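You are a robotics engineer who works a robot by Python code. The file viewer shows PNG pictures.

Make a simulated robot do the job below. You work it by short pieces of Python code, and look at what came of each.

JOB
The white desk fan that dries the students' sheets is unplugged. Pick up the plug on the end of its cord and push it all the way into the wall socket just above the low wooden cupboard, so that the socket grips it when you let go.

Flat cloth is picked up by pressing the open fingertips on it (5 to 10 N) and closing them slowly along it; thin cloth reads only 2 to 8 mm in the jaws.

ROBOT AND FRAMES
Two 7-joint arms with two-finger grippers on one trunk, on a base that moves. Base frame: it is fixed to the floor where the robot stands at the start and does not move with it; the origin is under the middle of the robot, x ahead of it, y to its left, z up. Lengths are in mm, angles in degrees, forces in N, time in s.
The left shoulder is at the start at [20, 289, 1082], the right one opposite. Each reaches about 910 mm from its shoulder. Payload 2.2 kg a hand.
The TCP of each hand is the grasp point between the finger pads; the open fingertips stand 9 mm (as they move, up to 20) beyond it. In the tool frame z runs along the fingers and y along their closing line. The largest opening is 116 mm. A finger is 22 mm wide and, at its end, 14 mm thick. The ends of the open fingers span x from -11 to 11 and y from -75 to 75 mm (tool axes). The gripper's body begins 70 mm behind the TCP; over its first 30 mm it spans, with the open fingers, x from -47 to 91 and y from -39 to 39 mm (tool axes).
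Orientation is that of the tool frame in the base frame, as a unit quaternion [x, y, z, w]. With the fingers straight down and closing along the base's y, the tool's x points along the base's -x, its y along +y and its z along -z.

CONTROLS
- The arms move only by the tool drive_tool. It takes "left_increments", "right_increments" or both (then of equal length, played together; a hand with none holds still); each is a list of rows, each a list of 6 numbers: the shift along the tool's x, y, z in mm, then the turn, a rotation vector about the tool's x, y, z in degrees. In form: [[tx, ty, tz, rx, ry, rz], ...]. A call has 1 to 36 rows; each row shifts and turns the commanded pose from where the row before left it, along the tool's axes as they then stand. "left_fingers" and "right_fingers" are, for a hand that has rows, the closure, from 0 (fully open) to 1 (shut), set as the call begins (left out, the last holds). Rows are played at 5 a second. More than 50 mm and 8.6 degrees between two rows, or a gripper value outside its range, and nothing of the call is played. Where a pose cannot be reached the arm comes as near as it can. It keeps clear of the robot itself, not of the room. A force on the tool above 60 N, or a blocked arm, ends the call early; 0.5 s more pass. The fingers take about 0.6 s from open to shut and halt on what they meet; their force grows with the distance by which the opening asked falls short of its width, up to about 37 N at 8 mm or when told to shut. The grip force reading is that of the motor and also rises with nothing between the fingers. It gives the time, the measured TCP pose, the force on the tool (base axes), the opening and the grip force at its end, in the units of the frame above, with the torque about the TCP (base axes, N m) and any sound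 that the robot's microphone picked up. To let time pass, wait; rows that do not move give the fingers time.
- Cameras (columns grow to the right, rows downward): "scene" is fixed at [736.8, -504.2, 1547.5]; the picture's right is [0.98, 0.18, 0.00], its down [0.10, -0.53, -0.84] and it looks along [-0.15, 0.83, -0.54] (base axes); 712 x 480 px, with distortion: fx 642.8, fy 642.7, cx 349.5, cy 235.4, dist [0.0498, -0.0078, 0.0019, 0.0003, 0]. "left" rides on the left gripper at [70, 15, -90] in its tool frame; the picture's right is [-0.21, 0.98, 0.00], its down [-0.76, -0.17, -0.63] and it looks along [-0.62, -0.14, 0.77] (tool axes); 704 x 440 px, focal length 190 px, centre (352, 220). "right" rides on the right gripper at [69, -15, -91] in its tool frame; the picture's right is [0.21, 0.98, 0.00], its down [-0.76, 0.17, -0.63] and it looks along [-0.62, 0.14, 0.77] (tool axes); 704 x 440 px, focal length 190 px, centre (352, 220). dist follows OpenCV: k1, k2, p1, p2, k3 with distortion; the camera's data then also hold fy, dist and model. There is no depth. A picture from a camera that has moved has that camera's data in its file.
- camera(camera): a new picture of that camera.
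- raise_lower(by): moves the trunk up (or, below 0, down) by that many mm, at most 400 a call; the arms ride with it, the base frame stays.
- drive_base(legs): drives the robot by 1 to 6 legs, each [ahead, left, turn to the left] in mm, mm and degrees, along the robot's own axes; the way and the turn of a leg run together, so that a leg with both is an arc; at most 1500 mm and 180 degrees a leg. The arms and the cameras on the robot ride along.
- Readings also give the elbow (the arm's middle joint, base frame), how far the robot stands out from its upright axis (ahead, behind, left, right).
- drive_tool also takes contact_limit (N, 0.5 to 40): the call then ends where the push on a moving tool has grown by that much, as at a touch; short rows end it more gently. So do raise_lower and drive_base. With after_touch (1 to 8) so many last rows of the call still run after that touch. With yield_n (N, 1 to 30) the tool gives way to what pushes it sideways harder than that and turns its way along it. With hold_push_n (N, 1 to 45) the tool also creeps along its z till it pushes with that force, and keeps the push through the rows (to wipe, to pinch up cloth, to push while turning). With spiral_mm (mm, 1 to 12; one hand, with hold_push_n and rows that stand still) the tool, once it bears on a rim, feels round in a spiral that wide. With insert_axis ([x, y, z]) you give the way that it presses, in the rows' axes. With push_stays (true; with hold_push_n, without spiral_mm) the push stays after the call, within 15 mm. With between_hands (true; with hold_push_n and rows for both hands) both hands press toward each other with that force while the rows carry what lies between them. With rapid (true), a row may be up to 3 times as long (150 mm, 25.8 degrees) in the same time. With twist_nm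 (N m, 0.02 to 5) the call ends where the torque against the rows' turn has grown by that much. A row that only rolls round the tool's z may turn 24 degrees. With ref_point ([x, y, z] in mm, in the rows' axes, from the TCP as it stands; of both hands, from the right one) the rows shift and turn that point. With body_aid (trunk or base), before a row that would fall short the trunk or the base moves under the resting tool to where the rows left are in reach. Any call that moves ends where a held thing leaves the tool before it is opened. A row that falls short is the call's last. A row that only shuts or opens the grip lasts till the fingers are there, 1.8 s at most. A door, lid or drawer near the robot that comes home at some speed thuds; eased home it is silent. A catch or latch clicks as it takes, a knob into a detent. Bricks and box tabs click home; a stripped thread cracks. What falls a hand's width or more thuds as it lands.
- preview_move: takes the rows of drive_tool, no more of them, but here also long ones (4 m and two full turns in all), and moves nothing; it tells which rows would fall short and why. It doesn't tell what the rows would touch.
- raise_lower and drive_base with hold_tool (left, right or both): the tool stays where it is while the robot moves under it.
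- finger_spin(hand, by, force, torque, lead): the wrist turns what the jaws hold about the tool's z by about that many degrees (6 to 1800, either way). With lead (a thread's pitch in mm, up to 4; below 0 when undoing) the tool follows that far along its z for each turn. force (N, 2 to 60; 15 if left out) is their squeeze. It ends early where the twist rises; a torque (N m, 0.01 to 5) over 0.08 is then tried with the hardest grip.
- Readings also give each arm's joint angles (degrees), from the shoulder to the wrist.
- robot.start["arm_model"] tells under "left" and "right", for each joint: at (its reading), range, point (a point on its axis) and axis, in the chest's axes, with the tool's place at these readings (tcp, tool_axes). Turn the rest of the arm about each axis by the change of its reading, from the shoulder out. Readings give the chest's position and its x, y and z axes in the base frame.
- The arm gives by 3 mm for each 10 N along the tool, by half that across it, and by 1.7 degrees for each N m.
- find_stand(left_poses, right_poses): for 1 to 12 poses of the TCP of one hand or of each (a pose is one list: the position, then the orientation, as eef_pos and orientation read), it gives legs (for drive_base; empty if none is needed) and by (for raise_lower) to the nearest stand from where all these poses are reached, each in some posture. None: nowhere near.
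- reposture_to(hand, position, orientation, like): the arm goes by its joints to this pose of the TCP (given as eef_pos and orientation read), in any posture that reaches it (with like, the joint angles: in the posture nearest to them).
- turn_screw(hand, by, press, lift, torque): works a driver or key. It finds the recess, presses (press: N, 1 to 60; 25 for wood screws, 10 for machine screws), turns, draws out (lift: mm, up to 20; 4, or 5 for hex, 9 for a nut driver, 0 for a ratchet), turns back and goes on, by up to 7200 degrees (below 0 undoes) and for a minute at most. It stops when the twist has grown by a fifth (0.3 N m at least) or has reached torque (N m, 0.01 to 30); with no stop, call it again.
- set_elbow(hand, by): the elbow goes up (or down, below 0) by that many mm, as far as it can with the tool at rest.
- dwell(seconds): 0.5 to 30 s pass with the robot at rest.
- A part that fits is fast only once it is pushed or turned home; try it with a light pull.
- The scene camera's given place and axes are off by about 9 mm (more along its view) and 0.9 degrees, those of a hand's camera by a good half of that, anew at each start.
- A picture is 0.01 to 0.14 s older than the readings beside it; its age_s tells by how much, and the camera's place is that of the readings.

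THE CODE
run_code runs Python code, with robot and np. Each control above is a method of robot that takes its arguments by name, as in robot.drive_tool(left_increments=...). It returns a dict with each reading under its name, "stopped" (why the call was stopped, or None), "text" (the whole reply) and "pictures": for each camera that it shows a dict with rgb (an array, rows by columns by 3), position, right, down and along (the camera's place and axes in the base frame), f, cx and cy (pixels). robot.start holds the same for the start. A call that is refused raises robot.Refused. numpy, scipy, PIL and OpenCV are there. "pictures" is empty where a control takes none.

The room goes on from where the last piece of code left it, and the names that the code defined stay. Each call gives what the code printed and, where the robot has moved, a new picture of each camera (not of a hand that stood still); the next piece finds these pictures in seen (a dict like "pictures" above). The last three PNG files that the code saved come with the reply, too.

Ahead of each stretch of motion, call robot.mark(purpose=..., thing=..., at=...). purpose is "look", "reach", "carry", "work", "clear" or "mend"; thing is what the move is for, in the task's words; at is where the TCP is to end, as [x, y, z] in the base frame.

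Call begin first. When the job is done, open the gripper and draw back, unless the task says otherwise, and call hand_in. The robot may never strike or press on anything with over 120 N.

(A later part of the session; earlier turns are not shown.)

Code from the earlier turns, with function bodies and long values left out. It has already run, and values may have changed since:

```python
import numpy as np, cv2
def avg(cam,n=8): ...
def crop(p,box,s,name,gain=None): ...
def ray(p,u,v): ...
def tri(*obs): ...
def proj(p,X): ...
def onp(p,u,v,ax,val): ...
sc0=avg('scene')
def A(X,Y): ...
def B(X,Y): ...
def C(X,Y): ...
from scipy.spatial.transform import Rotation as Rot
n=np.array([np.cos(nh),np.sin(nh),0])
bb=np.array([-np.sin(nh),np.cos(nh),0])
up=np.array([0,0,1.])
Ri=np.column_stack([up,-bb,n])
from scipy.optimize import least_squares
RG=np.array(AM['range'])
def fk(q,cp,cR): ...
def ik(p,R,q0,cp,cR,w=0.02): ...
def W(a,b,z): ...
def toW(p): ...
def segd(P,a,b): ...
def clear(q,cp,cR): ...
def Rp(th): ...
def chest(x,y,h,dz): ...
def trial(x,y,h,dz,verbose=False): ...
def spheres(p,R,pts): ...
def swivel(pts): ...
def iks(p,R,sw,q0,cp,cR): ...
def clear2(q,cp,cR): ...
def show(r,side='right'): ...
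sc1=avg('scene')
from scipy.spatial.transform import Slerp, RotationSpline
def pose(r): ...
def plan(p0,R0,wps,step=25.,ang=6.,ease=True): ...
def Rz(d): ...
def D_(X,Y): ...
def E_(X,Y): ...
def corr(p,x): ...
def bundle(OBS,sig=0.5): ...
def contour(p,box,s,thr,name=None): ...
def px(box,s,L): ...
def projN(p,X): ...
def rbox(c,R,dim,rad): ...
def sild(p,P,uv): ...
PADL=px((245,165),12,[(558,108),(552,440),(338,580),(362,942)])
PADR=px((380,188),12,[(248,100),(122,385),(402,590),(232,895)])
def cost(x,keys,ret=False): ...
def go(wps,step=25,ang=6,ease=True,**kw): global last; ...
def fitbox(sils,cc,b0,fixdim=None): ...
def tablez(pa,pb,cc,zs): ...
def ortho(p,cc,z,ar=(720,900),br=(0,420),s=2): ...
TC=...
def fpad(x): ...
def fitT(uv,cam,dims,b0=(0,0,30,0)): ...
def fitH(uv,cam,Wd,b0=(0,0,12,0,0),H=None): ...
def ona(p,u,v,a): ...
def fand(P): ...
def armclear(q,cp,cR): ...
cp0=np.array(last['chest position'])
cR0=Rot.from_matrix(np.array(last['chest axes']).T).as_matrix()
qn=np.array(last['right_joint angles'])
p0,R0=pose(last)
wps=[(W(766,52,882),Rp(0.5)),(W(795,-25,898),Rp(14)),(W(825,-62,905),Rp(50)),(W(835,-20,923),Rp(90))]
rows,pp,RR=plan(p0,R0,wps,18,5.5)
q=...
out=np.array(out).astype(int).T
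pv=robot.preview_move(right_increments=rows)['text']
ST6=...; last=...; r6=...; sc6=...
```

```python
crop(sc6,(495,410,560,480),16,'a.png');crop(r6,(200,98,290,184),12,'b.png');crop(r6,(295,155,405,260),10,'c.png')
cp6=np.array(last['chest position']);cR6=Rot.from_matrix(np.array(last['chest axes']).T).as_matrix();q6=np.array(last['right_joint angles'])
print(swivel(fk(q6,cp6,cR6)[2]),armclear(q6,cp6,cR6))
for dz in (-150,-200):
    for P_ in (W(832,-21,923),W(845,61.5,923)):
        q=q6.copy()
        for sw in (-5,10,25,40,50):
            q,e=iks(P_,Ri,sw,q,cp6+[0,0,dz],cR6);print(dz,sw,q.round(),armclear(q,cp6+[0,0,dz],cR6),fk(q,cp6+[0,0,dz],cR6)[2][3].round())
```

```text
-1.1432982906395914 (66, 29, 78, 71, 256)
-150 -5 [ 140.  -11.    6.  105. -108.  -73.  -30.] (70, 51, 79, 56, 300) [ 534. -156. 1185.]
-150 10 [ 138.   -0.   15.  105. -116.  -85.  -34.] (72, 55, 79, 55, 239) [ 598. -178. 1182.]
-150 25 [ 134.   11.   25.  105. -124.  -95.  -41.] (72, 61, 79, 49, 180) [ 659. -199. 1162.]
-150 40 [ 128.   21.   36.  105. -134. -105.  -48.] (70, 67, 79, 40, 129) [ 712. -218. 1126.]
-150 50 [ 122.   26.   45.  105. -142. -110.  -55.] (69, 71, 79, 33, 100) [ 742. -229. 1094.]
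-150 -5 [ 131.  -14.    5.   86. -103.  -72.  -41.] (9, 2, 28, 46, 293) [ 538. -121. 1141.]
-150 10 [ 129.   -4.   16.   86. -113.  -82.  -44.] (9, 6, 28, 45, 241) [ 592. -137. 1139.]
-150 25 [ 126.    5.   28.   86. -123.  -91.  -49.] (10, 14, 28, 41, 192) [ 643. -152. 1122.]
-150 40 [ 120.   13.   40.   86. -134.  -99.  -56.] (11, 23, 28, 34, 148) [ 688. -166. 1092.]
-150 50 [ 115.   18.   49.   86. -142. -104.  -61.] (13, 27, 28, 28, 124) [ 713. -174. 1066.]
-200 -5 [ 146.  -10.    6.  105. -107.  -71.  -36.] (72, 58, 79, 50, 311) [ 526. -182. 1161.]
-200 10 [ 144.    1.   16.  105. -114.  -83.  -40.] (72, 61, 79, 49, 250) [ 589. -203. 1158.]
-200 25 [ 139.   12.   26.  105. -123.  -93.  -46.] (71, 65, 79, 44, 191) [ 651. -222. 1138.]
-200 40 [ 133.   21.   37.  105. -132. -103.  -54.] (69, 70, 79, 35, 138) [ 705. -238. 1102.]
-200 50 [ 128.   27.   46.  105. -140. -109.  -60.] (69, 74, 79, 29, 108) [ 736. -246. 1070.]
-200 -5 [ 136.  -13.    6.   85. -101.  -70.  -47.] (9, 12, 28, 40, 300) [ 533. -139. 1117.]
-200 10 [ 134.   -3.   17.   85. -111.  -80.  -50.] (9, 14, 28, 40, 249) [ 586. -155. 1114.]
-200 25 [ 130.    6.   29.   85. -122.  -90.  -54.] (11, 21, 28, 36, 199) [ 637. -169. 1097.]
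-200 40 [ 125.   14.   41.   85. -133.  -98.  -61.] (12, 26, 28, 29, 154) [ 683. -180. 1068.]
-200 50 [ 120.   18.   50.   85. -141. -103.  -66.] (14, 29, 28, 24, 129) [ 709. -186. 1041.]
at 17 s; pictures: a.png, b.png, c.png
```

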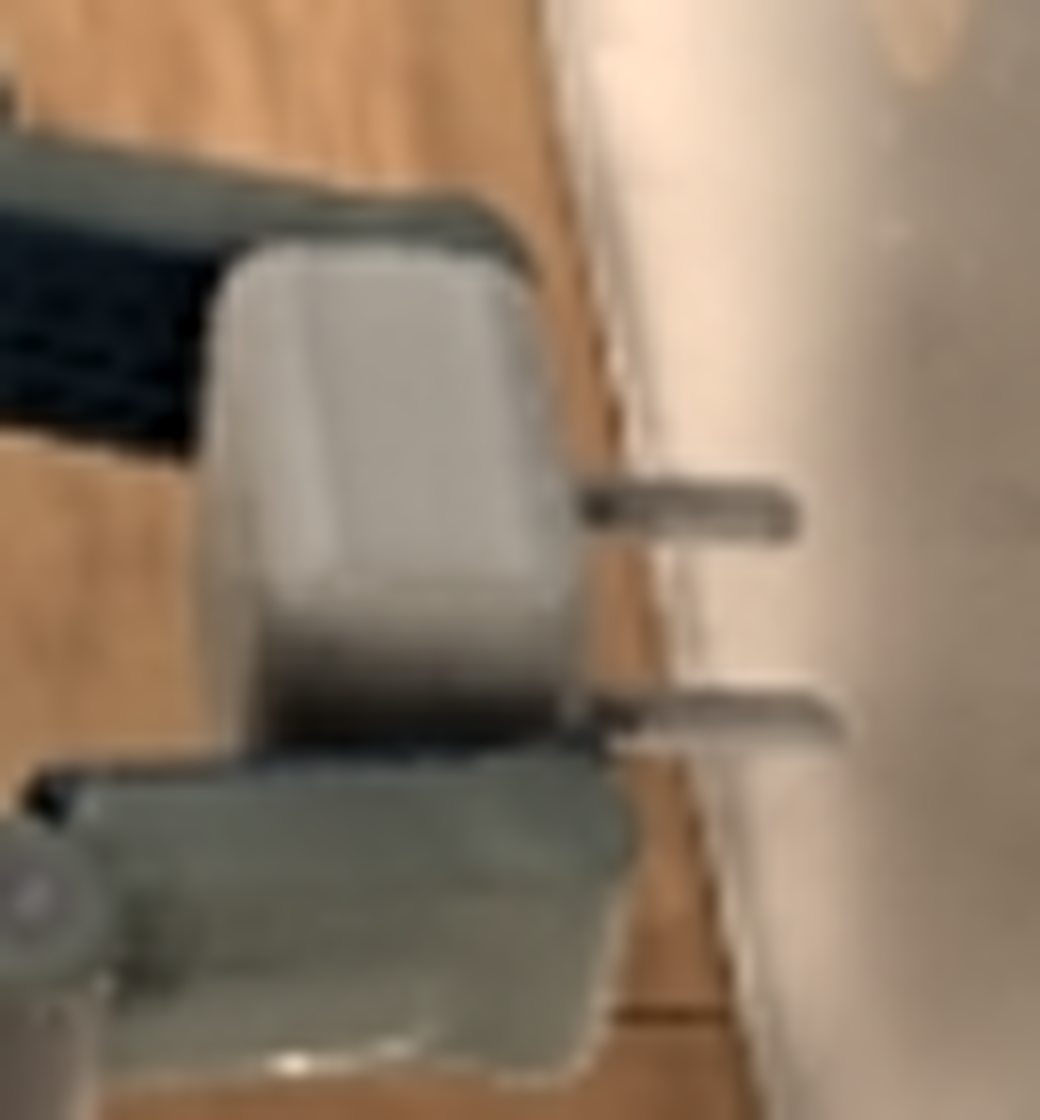

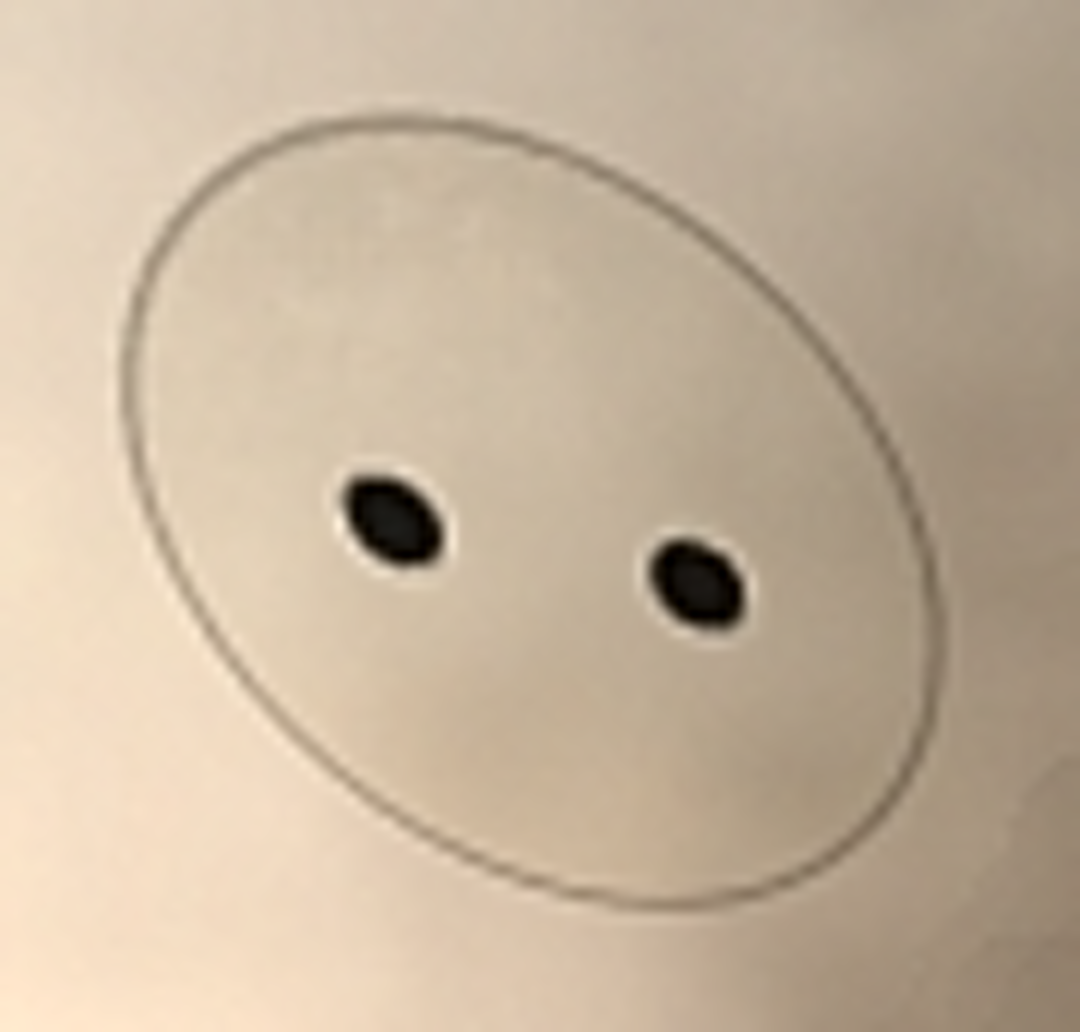

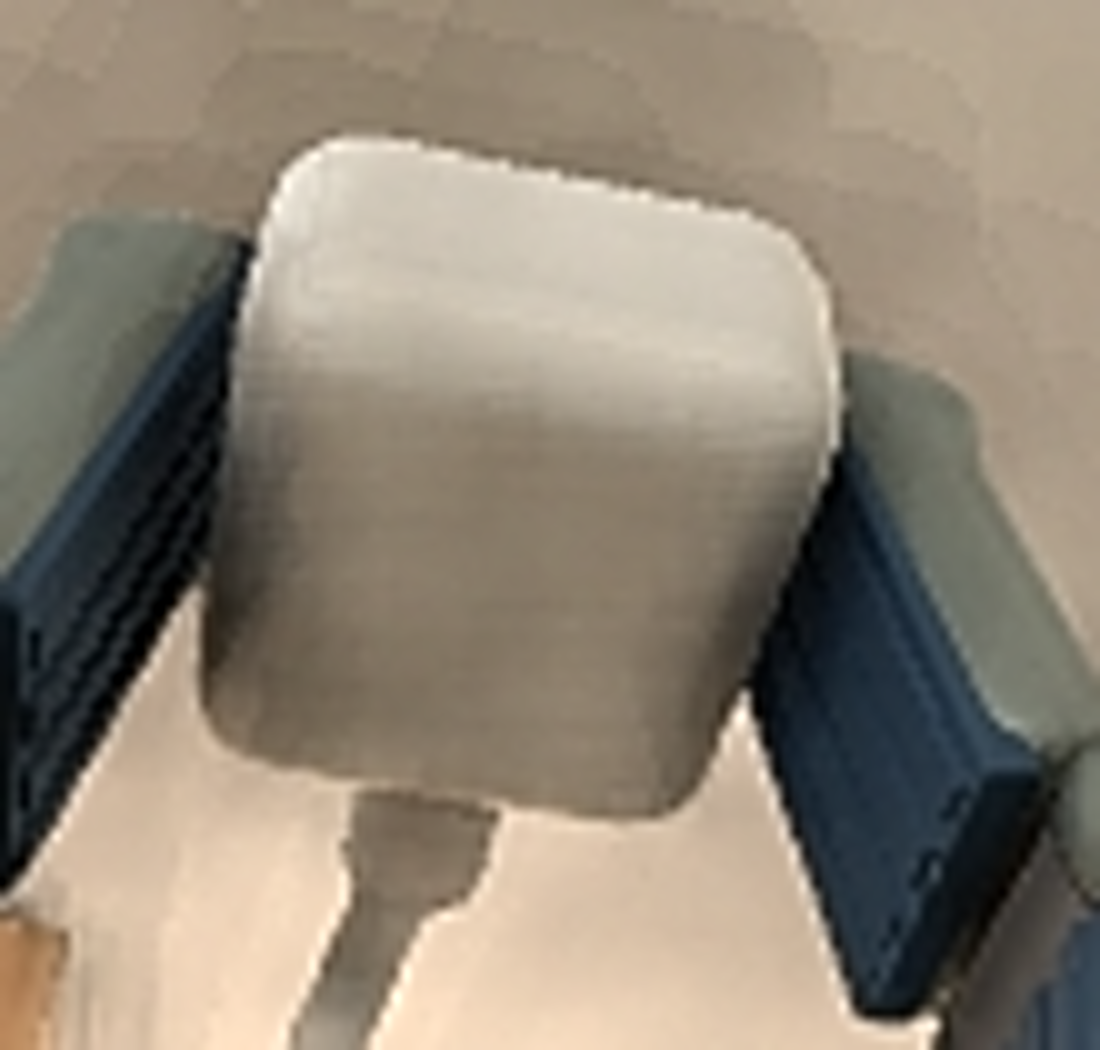

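```python
def blob(p,u,v,r=7):
    u0,v0=int(round(u)),int(round(v));g=p['f64'].mean(2)[v0-r:v0+r+1,u0-r:u0+r+1];bg=np.median(np.r_[g[0],g[-1],g[:,0],g[:,-1]])
    w=np.clip(bg-g-0.15*(bg-g.min()),0,None);yy,xx=np.mgrid[v0-r:v0+r+1,u0-r:u0+r+1]
    return np.array([(w*xx).sum()/w.sum(),(w*yy).sum()/w.sum()])
HS=np.array([np.mean([blob(p,550,389,4) for p in (sc0,sc1,sc6)],0),np.mean([blob(p,553,400,4) for p in (sc0,sc1,sc6)],0)]);print(HS)
H6=np.array([blob(r6,232.3,141),blob(r6,257.6,146.3)]);print(H6)
def ring(p,hc,guess):
    g=p['f64'].mean(2).astype(np.float32);out=[]
    for t in np.linspace(0,2*np.pi,36,endpoint=False):
        rr=np.arange(guess[0],guess[1],.1);u=(hc[0]+rr*np.cos(t)).astype(np.float32);v=(hc[1]+rr*np.sin(t)).astype(np.float32)
        s=cv2.remap(g,u[None],v[None],cv2.INTER_CUBIC)[0];s=s-cv2.GaussianBlur(s[None],(0,0),20)[0];i=np.argmin(s);out.append([u[i],v[i]])
    return np.array(out)
RING6=ring(r6,H6.mean(0),(22,46))
UV6=px((295,155),10,[(360,135),(450,152),(560,177),(680,200),(760,218),(812,270),(840,370),(833,450),(790,570),(740,700),(690,798),(630,823),(540,810),(320,780),(230,748),(200,690),(210,550),(232,370),(255,250),(295,165)])
US6=px((495,410),16,[(300,240),(420,243),(500,258),(537,310),(562,440),(585,590),(584,680),(245,260),(210,320),(196,450),(192,560),(208,680)])
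PIN6=px((495,410),16,[(800,514),(846,724)]);PINM6=px((495,410),16,[(620,506),(660,716)])
CAPH=px((170,60),5,[(505,762),(1231,880)]);CAPS6=px((400,330),6,[(535,510),(572,817)])
TIPS6=px((495,410),16,[(610,745)])
def toolcam(p,pT,RT):
    q=dict(p);q['position']=RT.T@(p['position']-pT)
    for k in('right','down','along'): q[k]=RT.T@p[k]
    return q
def linedist(a,b,u):
    d=(b-a)/np.linalg.norm(b-a);return d[0]*(u-a)[1]-d[1]*(u-a)[0]
VIEWS=[dict(st=ST6,H=H6,RING=RING6,US=US6,PIN=PIN6,PINM=PINM6,CAPS=CAPS6,TIP=TIPS6)]
def jf(x,ret=False):
    ch=corr(TC,x[:6]);cs_=corr(sc6,x[6:12]);pl=x[12:18];L,Wd,H,rad,PL,SP=x[18:24];so=x[24:27];sr=x[27:30];RR_=x[30];cap=x[31:34];hw,zt,zb,hy,zt2=x[34:39]
    res=[x[:6]/[3,3,4,.35,.35,.35],(x[6:12]-[3,1.5,12,.85,0,0])/[4,4,9,.3,.3,.3],[(hy-35.5)/.7,(hw-11)/.7,(zt-18)/1.5,(SP-19)/.3,(Wd-36)/1.2,(L/Wd-41/36)/.02,(H/Wd-23.2/36)/.03,(PL-19)/1.5,(zt2-19.5)/1.5,pl[1]/.7,pl[3]/2,pl[4]/3,pl[5]/1],sr/[.3,.1,.1]]
    for sgn,uv in ((-1,PADL),(1,PADR)):
        res.append((projN(ch,np.array([[hw,sgn*hy,zt],[-hw,sgn*hy,zt],[hw,sgn*hy,zb],[-hw,sgn*hy,zb]]))-uv).ravel()/0.9)
    Rpl=Rot.from_rotvec(np.radians(pl[3:])).as_matrix();P=rbox(pl[:3],Rpl,[L,Wd,H],rad)
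    res.append(sild(ch,P,UV6)/.4)
    caps=np.array([[cap[0],-cap[1],cap[2]],cap]);res.append((projN(ch,caps)-CAPH).ravel()/.5)
    tips=np.array([[0,-SP/2,H/2+PL],[0,SP/2,H/2+PL]])@Rpl.T+pl[:3];roots=tips-PL*Rpl[:,2]
    Rs=Rot.from_rotvec(np.radians(sr[0]*up+sr[1]*n+sr[2]*bb)).as_matrix();hol=np.array([so+Rs@bb*SP/2,so-Rs@bb*SP/2])
    res.append((projN(cs_,hol)-HS).ravel()/.2)
    outs=[]
    for i,V in enumerate(VIEWS):
        pT,RT=pose(V['st']);e=x[39+6*i:45+6*i];pT=pT+e[:3];RT=Rot.from_rotvec(np.radians(e[3:])).as_matrix()@RT;res.append(e/[1,1,1,.2,.2,.2])
        c=toolcam(cs_,pT,RT)
        if 'US' in V: res.append(sild(c,P,V['US'])/.4)
        if 'PIN' in V:
            a,b=projN(c,tips),projN(c,roots);res.append((a-V['PIN']).ravel()/.3);res.append([linedist(a[j],b[j],V['PINM'][j])/.3 for j in(0,1)])
        if 'CAPS' in V: res.append((projN(c,caps)-V['CAPS']).ravel()/.4)
        if 'TIP' in V: res.append((projN(c,np.array([[hw,Wd/2,zt2]]))-V['TIP']).ravel()/[.5,1])
        hT=(hol-pT)@RT
        if 'H' in V: res.append((projN(ch,hT)-V['H']).ravel()/.2)
        if 'RING' in V:
            d=np.array([ray(ch,*u)[1] for u in V['RING']]);nn=RT.T@Rs@n;cc=hT.mean(0);o=ch['position']
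            X=o+d*(((cc-o)@nn)/(d@nn))[:,None];res.append((np.linalg.norm(X-cc,axis=1)-RR_)/.3)
        outs.append((hT.mean(0),RT.T@Rs@n,RT.T@Rs@bb))
    if ret: return tips,Rpl,outs,res
    return np.concatenate([np.ravel(a) for a in res])
def solve(x0):
    s=least_squares(jf,x0,loss='soft_l1',max_nfev=60);x=s.x;tips,Rpl,outs,res=jf(x,True)
    print('rms',np.sqrt(np.mean(s.fun**2)).round(2),'hand',x[:6].round(2),'scene',x[6:12].round(2))
    print('plug',x[12:18].round(2),'dims',x[18:24].round(2),'face z',(x[14]+x[20]/2).round(1),'finger tip',x[38].round(1));print('socket',toW(x[24:27]).round(1),x[27:31].round(2),'caps',x[31:34].round(1),'pose errs',x[39:].round(2))
    print('tips mid',tips.mean(0).round(2))
    cov=np.linalg.inv(s.jac.T@s.jac)
    def off(x):
        t,_,o,_=jf(x,True);return np.r_[o[-1][0]-t.mean(0),x[14]+x[20]/2-x[38]]
    J=np.array([(off(x+np.eye(len(x))[i]*1e-3)-off(x))/1e-3 for i in range(len(x))]).T
    print('hole - tips (tool), face-finger',off(x).round(2),'sd',np.sqrt(np.diag(J@cov@J.T)).round(2),'normal',outs[-1][1].round(3),'holes axis',outs[-1][2].round(3),'pin axis',Rpl[:,2].round(3),Rpl[:,1].round(3))
    return x,off(x)
x0=np.r_[4,-.9,-.9,-.4,.2,-.3, 2.5,1.2,20,.89,0,0, 0,0,10,0,0,0, 41,36,23,6.3,19,19, W(893,61.5,923),0,0,0,25, 14,33,-27, 10.6,18,-20.7,35.5,19.5,np.zeros(6)]
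XJ,OFF=solve(x0)
for a in jf(XJ,True)[3][7:]: print(np.round(a,1))
```

```text
[[550.10339958 389.27293815]
 [553.07022767 400.51510547]]
[[232.33168889 140.96970756]
 [257.66993697 146.25839027]]
rms 0.56 hand [ 3.63  0.34 -4.62 -0.24  0.49 -0.14] scene [ 3.44  0.83 24.91  1.09 -0.07 -0.05]
plug [ 1.3   0.02  8.67 -0.08  3.58 -0.43] dims [40.96 36.23 23.43  6.5  19.12 18.96] face z 20.4 finger tip 20.5
socket [892.1  61.1 930.1] [ 0.09  0.   -0.   24.79] caps [ 11.4  36.9 -22.9] pose errs [-0.01 -0.1   0.01 -0.05 -0.01 -0.08]
tips mid [ 3.22  0.05 39.45]
hole - tips (tool), face-finger [  3.02 -82.54  20.45  -0.12] sd [0.64 1.04 0.64 0.69] normal [ 0.001 -0.005  1.   ] holes axis [-0.002 -1.    -0.005] pin axis [0.062 0.001 0.998] [ 0.008  1.    -0.002]
[ 0.2 -0.   0.3  1.4]
[ 0.5  0.1 -0.4 -0.7]
[-0.  -0.1  0.  -0.3 -0.  -0.4]
[ 0.5  0.7  1.5  0.6  0.2 -0.7  0.1 -0.   0.2  0.7 -0.2 -1.3]
[ 0.  -0.2 -0.   0.2]
[-0.   0.2]
[ 0.3 -0.4  1.1 -0.8]
[-0.2 -0.9]
[0.  0.  0.3 0.1]
[ 0.4  0.5 -0.5 -0.1  0.   0.1 -0.2  0.5 -0.6 -0.7  0.4  0.5 -0.4  0.1
 -0.1 -0.1  0.   0.2 -0.4  0.5  0.4 -0.2 -0.2 -0.2  0.  -0.4  0.4 -0.2
  0.2  0.1 -0.1 -0.1 -0.2 -0.1  0.2  0. ]
at 17 s; pictures: none, as the robot has not moved
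```

```python
robot.mark(purpose='carry',thing='plug',at=[float(x) for x in last['right_eef_pos']])
r=robot.raise_lower(by=-200,hold_tool='right');last=r;show(r)
def st(r):
    cp=np.array(r['chest position']);cR=Rot.from_matrix(np.array(r['chest axes']).T).as_matrix();q=np.array(r['right_joint angles'])
    print('swivel',swivel(fk(q,cp,cR)[2]).round(),armclear(q,cp,cR));return q,cp,cR
q7,cp7,cR7=st(r)
for P_ in (pose(r)[0],W(848,61,928)):
    q=q7.copy()
    for sw in (0,15,30,40,50):
        q,e=iks(P_,Rp(88),sw,q,cp7,cR7);print(sw,q.round(),armclear(q,cp7,cR7),fk(q,cp7,cR7)[2][3].round())
```

```text
stopped: None
  clock 21.1
  right_eef_pos [832.2, 56.1, 923.8]
  right_orientation [0.706, 0.032, 0.707, -0.033]
  right_wrist_force [-1.4, 0.8, -0.2]
  right_moment [0.0, 0.13, 0.0]
  right_width 34.5
  right_gripper_force 36.7
  right_joint angles [145.8, -7.5, 8.6, 105.1, -108.5, -74.0, -36.7]
  right_elbow [541.3, -191.3, 1159.6]
  robot x, y, heading [212.2, -283.9, 59.5]
  chest position [212.6, -283.0, 881.1]
  trunk travel left (down, up) [-25.0, 465.0]
  wall frame [833.8 -21.  923.8]
swivel -1.0 (73, 60, 79, 50, 297)
0 [ 146.   -6.    9.  104. -107.  -73.  -39.] (66, 55, 73, 49, 292) [ 546. -195. 1163.]
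15 [ 143.    5.   19.  104. -115.  -84.  -43.] (64, 58, 73, 46, 231) [ 609. -215. 1155.]
30 [ 138.   15.   30.  104. -124.  -95.  -49.] (63, 62, 73, 40, 174) [ 669. -233. 1129.]
40 [ 134.   21.   38.  104. -130. -101.  -54.] (62, 66, 73, 34, 139) [ 704. -242. 1104.]
50 [ 128.   27.   46.  104. -138. -107.  -60.] (62, 70, 73, 28, 109) [ 735. -249. 1072.]
0 [ 136.   -9.   10.   84. -103.  -72.  -50.] (7, 5, 23, 39, 283) [ 551. -150. 1121.]
15 [ 134.   -0.   21.   84. -113.  -82.  -53.] (7, 9, 23, 37, 233) [ 603. -165. 1113.]
30 [ 130.    9.   33.   84. -123.  -91.  -58.] (8, 16, 23, 32, 185) [ 653. -178. 1092.]
40 [ 126.   14.   41.   84. -131.  -96.  -62.] (10, 21, 23, 28, 156) [ 682. -185. 1071.]
50 [ 121.   18.   50.   84. -139. -101.  -67.] (13, 25, 23, 22, 131) [ 708. -190. 1045.]
at 21 s; pictures: scene, right, left
```

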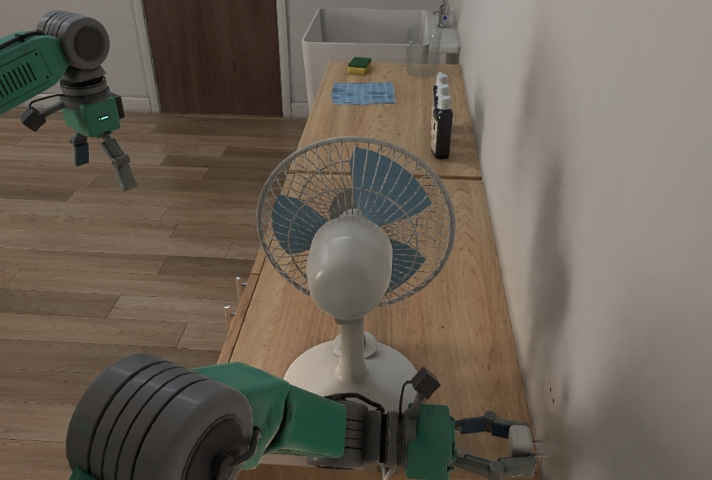

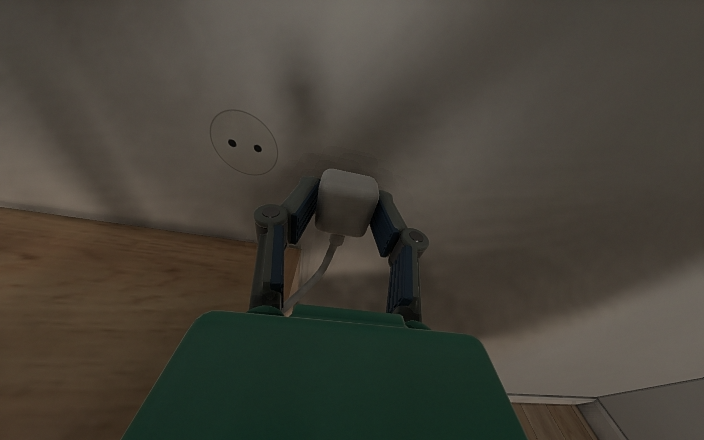

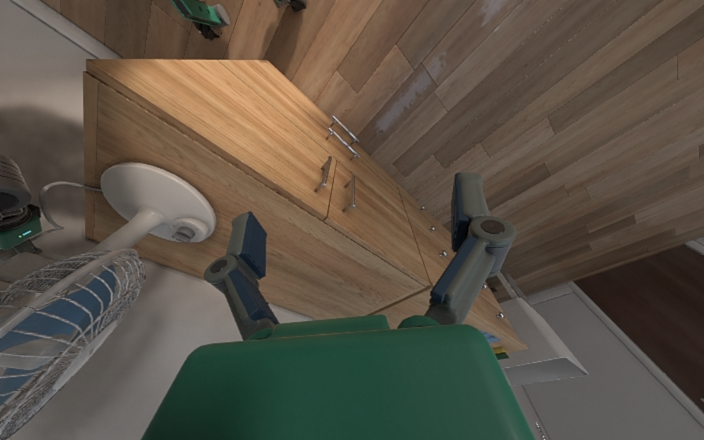

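```python
robot.mark(purpose='carry',thing='plug',at=[float(x) for x in last['right_eef_pos']])
r=robot.set_elbow(hand='right',by=-60);last=r;show(r);q8,cp8,cR8=st(r)
l8=avg('left');l8['name']='l';r8=avg('right');r8['name']='r';sc8=avg('scene');sc8['name']='s';ST8=r
crop(l8,(0,120,240,330),5,'a.png');crop(sc8,(200,280,600,480),3,'b.png')
```

```text
stopped: None
  clock 22.6
  right_eef_pos [833.2, 56.2, 921.7]
  right_orientation [0.706, 0.032, 0.707, -0.034]
  right_wrist_force [-0.7, 0.6, -0.7]
  right_moment [0.03, 0.14, 0.02]
  right_width 34.5
  right_gripper_force 37.0
  right_joint angles [133.4, 21.7, 37.9, 105.2, -132.6, -103.6, -53.8]
  right_elbow [707.3, -241.2, 1101.7]
  robot x, y, heading [212.2, -283.9, 59.5]
  chest position [212.8, -283.9, 880.3]
  trunk travel left (down, up) [-25.0, 465.0]
  wall frame [834.8 -21.  921.7]
swivel 41.0 (70, 73, 80, 35, 136)
at 23 s; pictures: scene, right, a.png, b.png
```

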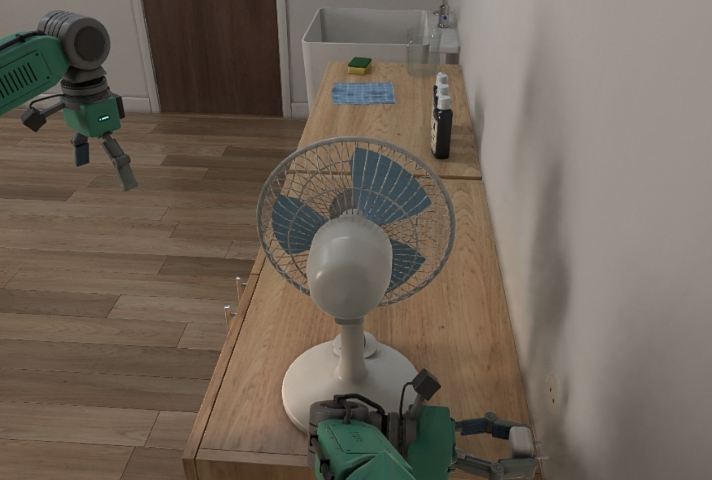

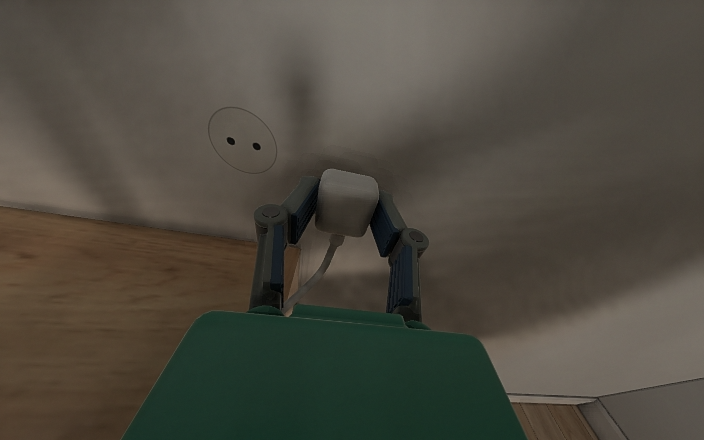

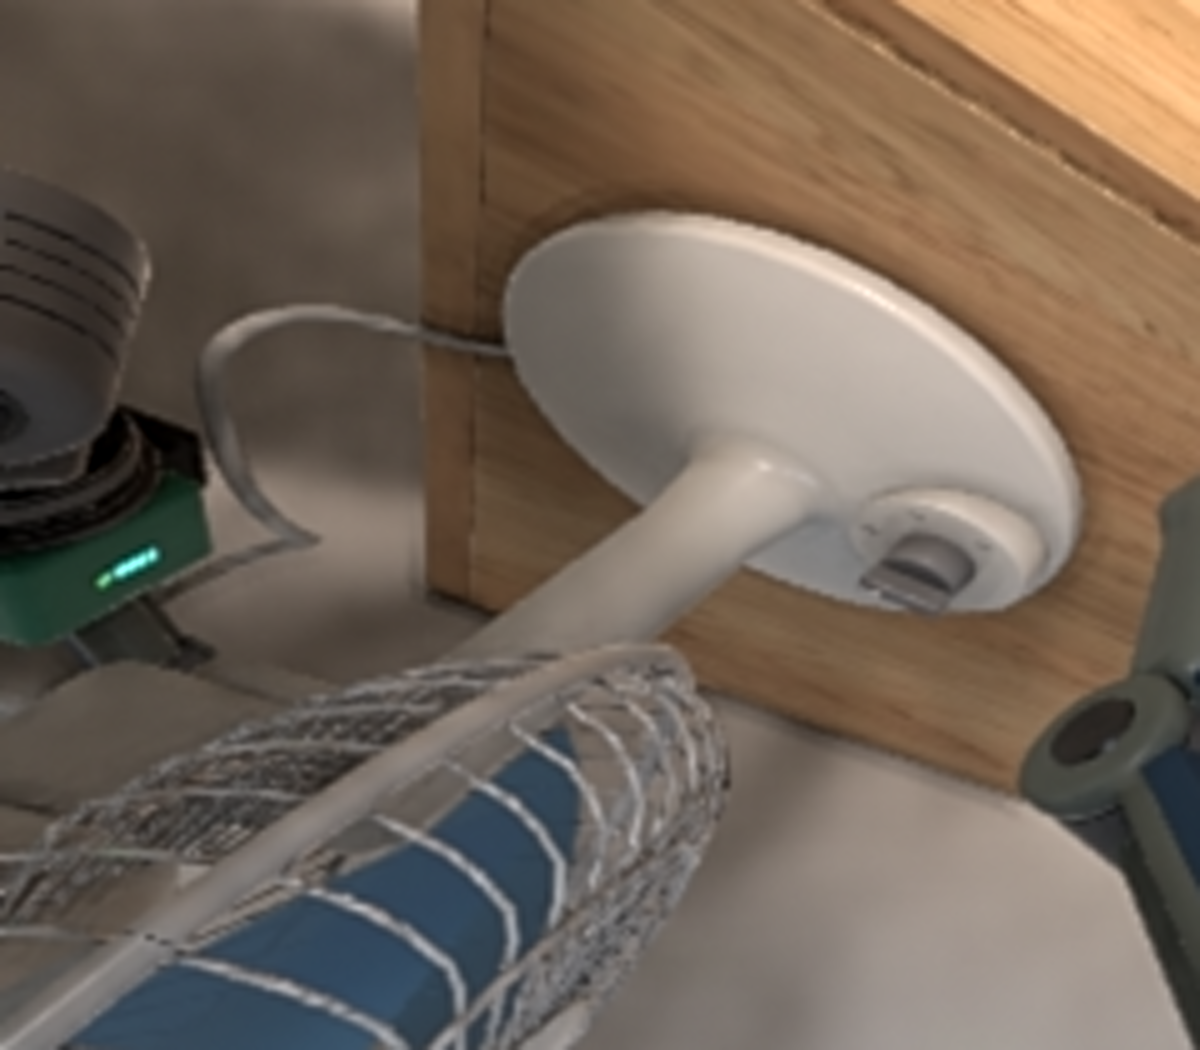

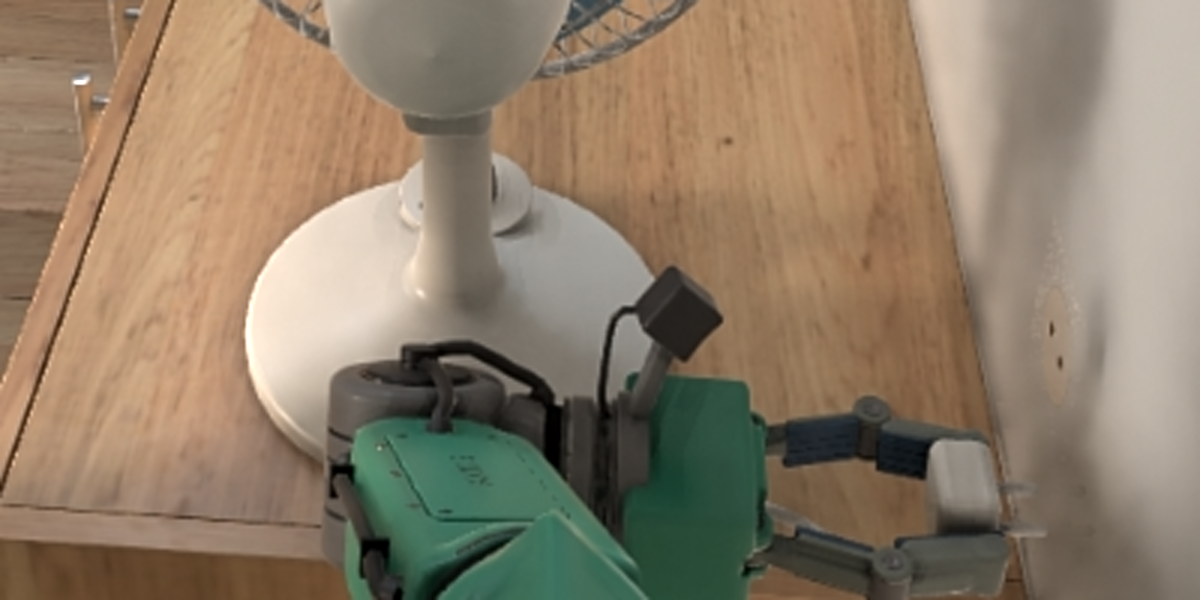

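```python
tips,Rpl,_,_=jf(XJ,True);TM=tips.mean(0);SO=XJ[24:27]
Rins=Rp(87.7)
tgt=SO-7*n-Rins@TM;print(toW(tgt))
robot.mark(purpose='carry',thing='plug',at=[float(x) for x in tgt])
r=go([(tgt,Rins)],step=12);q9,cp9,cR9=st(r)
l9=avg('left');l9['name']='l';r9=avg('right');r9['name']='r';sc9=avg('scene');sc9['name']='s';ST9=r
crop(l9,(0,120,240,330),5,'a.png');crop(sc9,(490,355,570,430),14,'b.png');crop(r9,(295,125,405,260),9,'c.png')
```

```text
[845.53612521  61.19247008 928.51099295]
stopped: None
  clock 24.7
  right_eef_pos [834.5, 138.7, 929.7]
  right_orientation [0.718, 0.035, 0.694, -0.031]
  right_wrist_force [-0.6, -0.1, -0.7]
  right_moment [-0.04, 0.08, 0.02]
  right_width 34.5
  right_gripper_force 36.5
  right_joint angles [128.1, 12.0, 38.4, 85.7, -127.5, -95.1, -60.3]
  right_elbow [670.0, -185.1, 1082.6]
  robot x, y, heading [212.2, -283.9, 59.5]
  chest position [212.7, -283.5, 880.3]
  trunk travel left (down, up) [-25.0, 465.0]
  wall frame [843.7  61.  929.7]
swivel 36.0 (9, 17, 21, 29, 168)
at 25 s; pictures: scene, right, a.png, b.png, c.png
```

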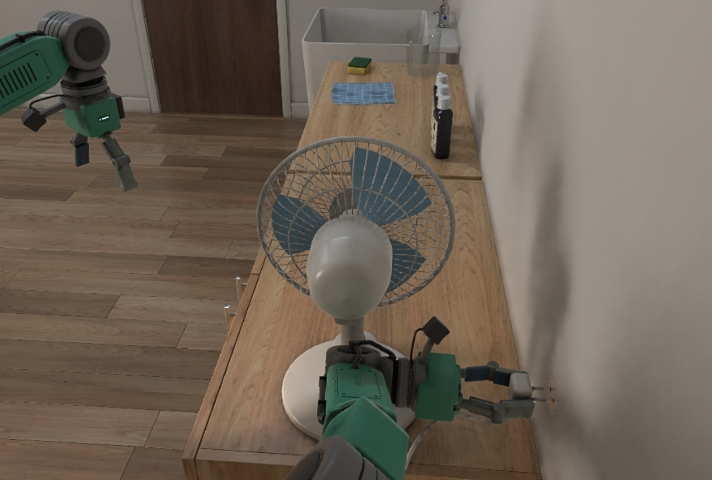

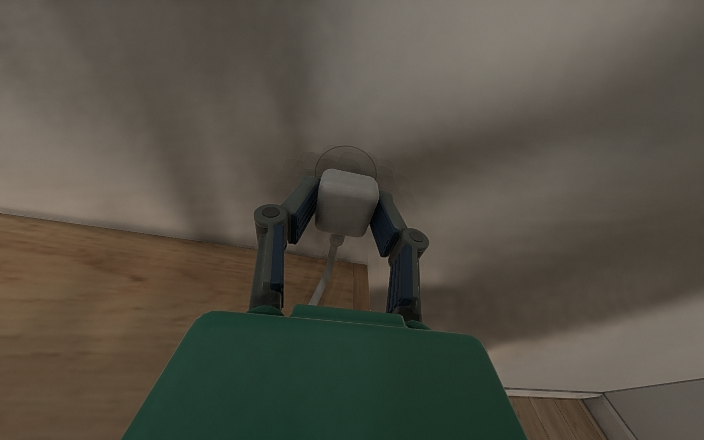

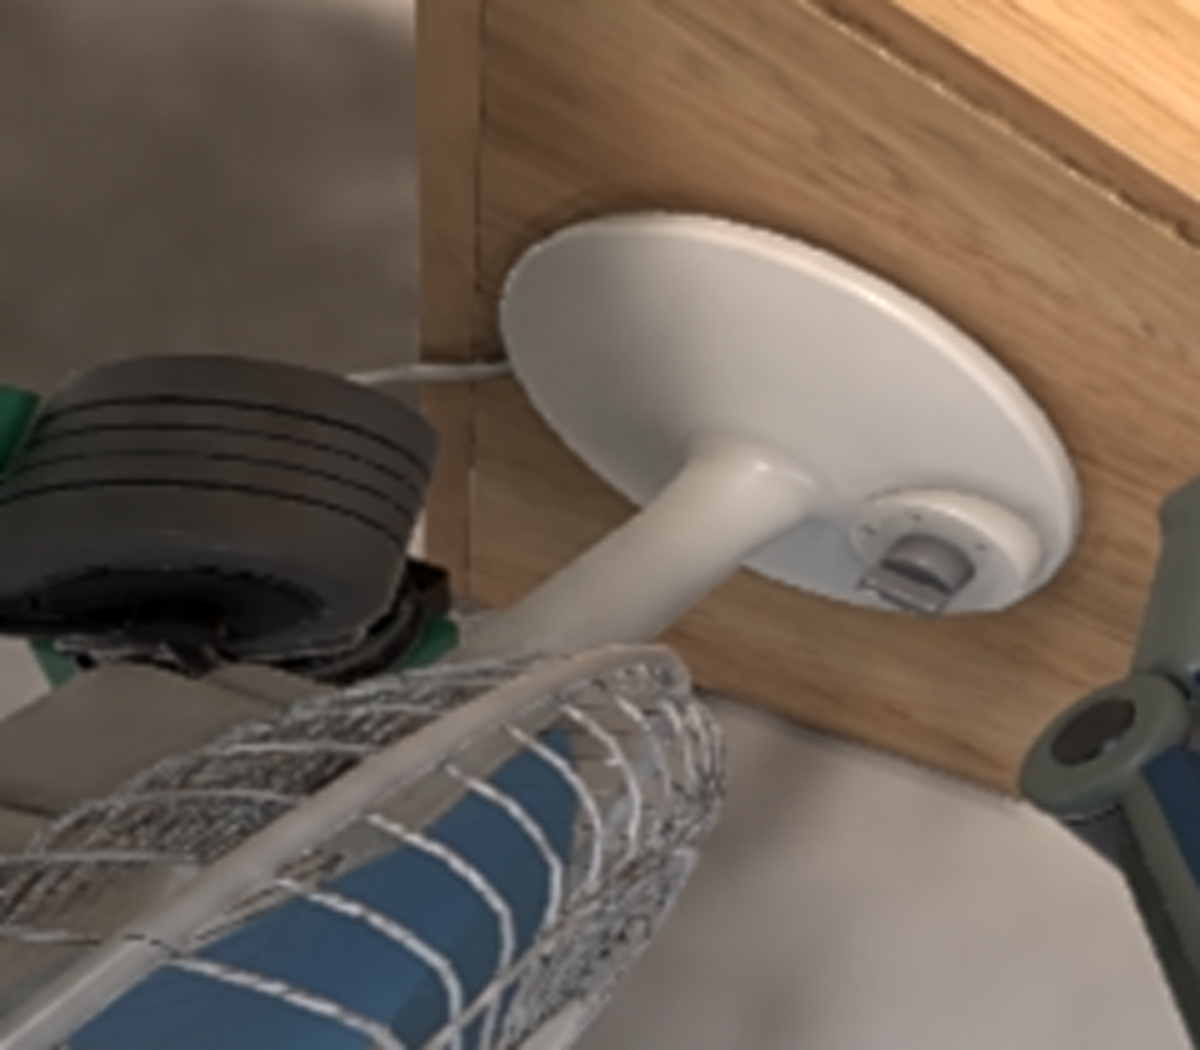

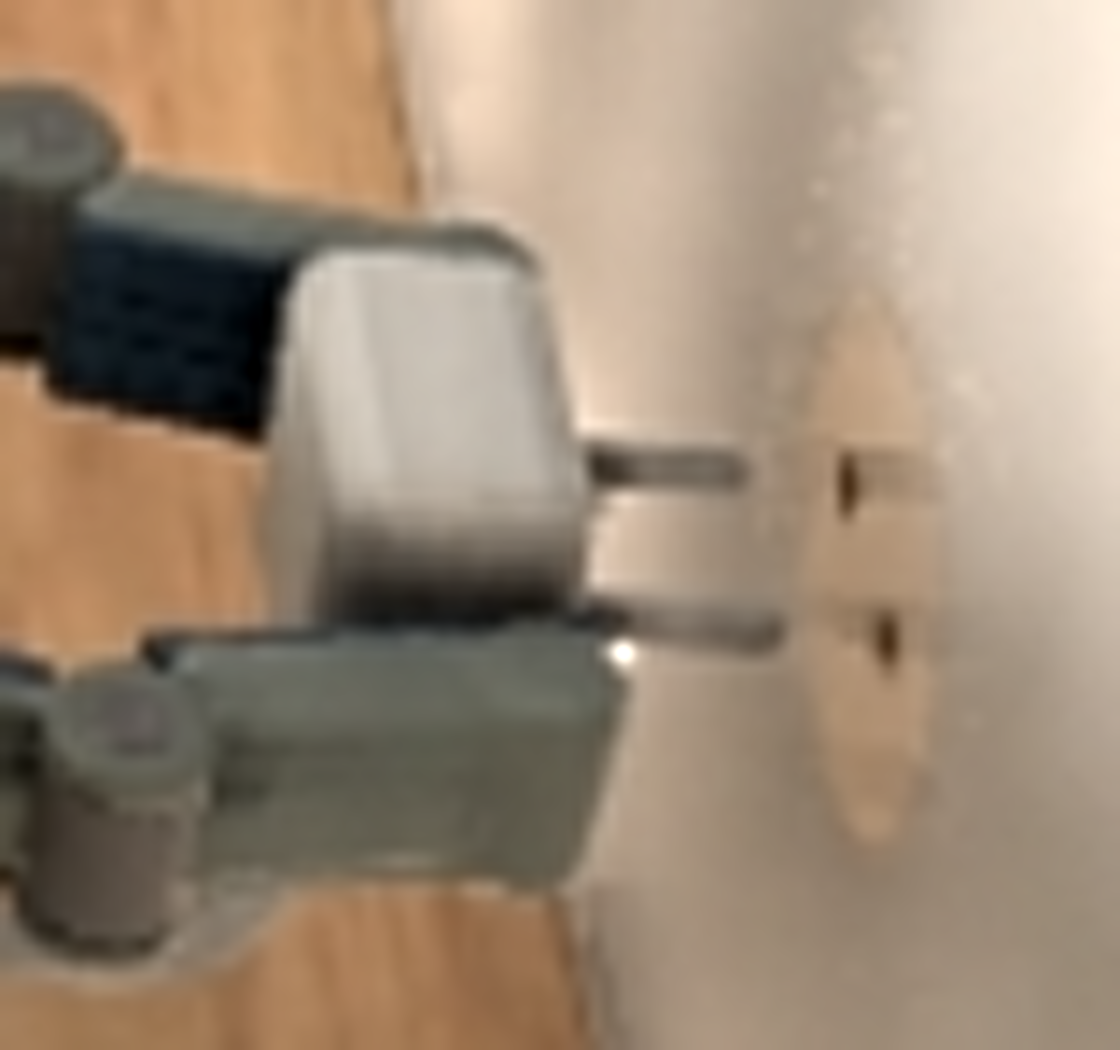

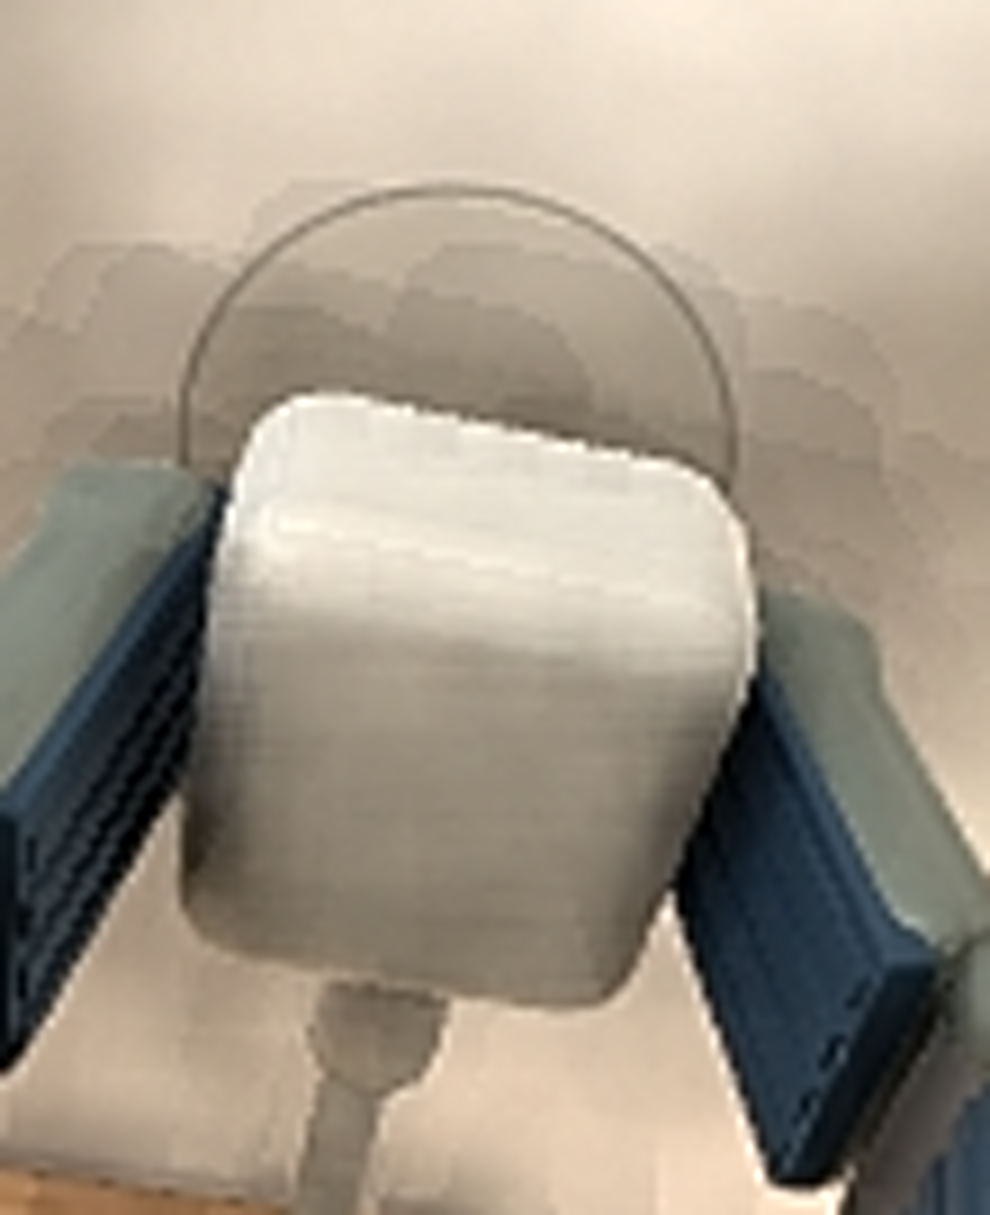

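```python
H8=np.array([blob(r8,230.6,140.6),blob(r8,256.3,146)])
V8=dict(st=ST8,H=H8,RING=ring(r8,H8.mean(0),(22,46)))
V9=dict(st=ST9,RING=px((295,125),9,[(184,445),(190,375),(222,305),(270,247),(330,210),(400,191),(460,188),(530,199),(600,232),(660,282),(705,345),(730,410),(736,470)]),
 US=px((490,355),14,[(350,247),(450,252),(510,262),(542,295),(565,400),(586,510),(582,570),(305,265),(280,320),(266,440),(260,520)]),
 PIN=px((490,355),14,[(750,470),(787,632)]),PINM=px((490,355),14,[(620,464),(650,621)]),CAPS=px((490,355),14,[(38,138),(128,718)]))
VIEWS=[VIEWS[0],V8,V9]
XJ,OFF=solve(np.r_[XJ[:45],np.zeros(12)])
for a in jf(XJ,True)[3][-6:]: print(np.round(a,1))
print('world offset',toW(pose(ST9)[1]@OFF[:3]).round(2))
```

```text
rms 0.53 hand [ 3.96  0.25 -4.64 -0.27  0.33 -0.15] scene [ 3.68  1.45 25.76  1.13 -0.06 -0.06]
plug [ 1.43 -0.02  8.54 -0.26  3.66 -0.27] dims [40.82 36.15 23.39  6.38 19.1  19.02] face z 20.2 finger tip 20.4
socket [892.4  61.8 929.7] [ 0.06  0.   -0.   24.8 ] caps [ 11.6  36.8 -23. ] pose errs [ 0.36  0.46 -0.44 -0.09 -0.02 -0.1  -0.48 -0.53  0.73  0.03  0.01  0.02
  0.06 -0.03 -0.14 -0.02  0.    0.01]
tips mid [ 3.4   0.11 39.27]
hole - tips (tool), face-finger [-1.54 -0.85  9.28 -0.16] sd [0.42 0.35 0.32 0.66] normal [0.034 0.    0.999] holes axis [ 0.004 -1.    -0.   ] pin axis [0.064 0.004 0.998] [ 0.005  1.    -0.005]
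[ 0.1 -0.  -0.1 -0.1  0.   0. ]
[ 0.2  0.1  0.5  0.5 -0.1 -0.4  0.   0.1  0.4  0.2 -0.5]
[ 0.1  0.4 -0.  -1.5]
[ 0.3 -0.6]
[-0.  -1.   0.   0.5]
[-0.4 -0.2 -0.3  0.7  0.9  0.4  0.1  0.1 -0.8 -1.3 -0.9  0.6  2.2]
world offset [ 9.23  0.85 -1.86]
at 25 s; pictures: none, as the robot has not moved
```

```python
tips,Rpl,_,_=jf(XJ,True);TM=tips.mean(0)
p0,R0=pose(last);tip0=p0+R0@TM;hole=tip0+R0@OFF[:3]
R1=Rot.from_rotvec(bb*np.radians(1.0)).as_matrix()@R0
print('pin axis',toW(R1@Rpl[:,2]).round(3))
def rows_from(P,RR): return [[float(x) for x in (*(RR[i].T@(P[i+1]-P[i])),*np.degrees(Rot.from_matrix(RR[i].T@RR[i+1]).as_rotvec()))] for i in range(len(P)-1)]
Rm=Slerp([0,1],Rot.from_matrix([R0,R1]))(.6).as_matrix()
P=[p0,tip0+0.6*(hole-5.5*n-tip0)-Rm@TM]+[hole+d*n-R1@TM for d in (-5.5,-4,-2.5,-1,0.5,2,3.5,5,6.5,8,9.5,11)]
RR=[R0,Rm]+[R1]*12
PFULL=hole+19.1*n-R1@TM;print('TCP at first contact',toW(hole-R1@TM),'full',toW(PFULL))
robot.mark(purpose='work',thing='plug',at=[float(x) for x in PFULL])
r=robot.drive_tool(right_increments=rows_from(P,RR),contact_limit=10);last=r;show(r);print([l for l in r['text'].split('\n') if not l.startswith(('left','right','chest','trunk','robot','stands'))])
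sc10=avg('scene',6);r10=avg('right',6);ST10=r
crop(sc10,(490,355,570,430),14,'b.png');crop(r10,(295,125,405,260),9,'c.png')
```

```text
pin axis [ 1.    -0.003  0.012]
TCP at first contact [852.94014162  61.87636711 928.52542317] full [872.04014162  61.87636711 928.52542317]
stopped: None
  clock 27.5
  right_eef_pos [850.5, 141.4, 928.9]
  right_orientation [0.724, 0.034, 0.688, -0.031]
  right_wrist_force [-8.4, -3.4, 0.0]
  right_moment [-0.02, 0.06, -0.07]
  right_width 34.5
  right_gripper_force 37.3
  right_joint angles [127.3, 13.4, 38.6, 83.7, -128.2, -93.1, -61.8]
  right_elbow [676.6, -189.1, 1078.3]
  robot x, y, heading [212.1, -283.9, 59.5]
  chest position [212.3, -283.4, 879.7]
  trunk travel left (down, up) [-25.0, 465.0]
  wall frame [859.9  62.2 928.9]
['clock: 27.5']
at 28 s; pictures: scene, right, b.png, c.png
```

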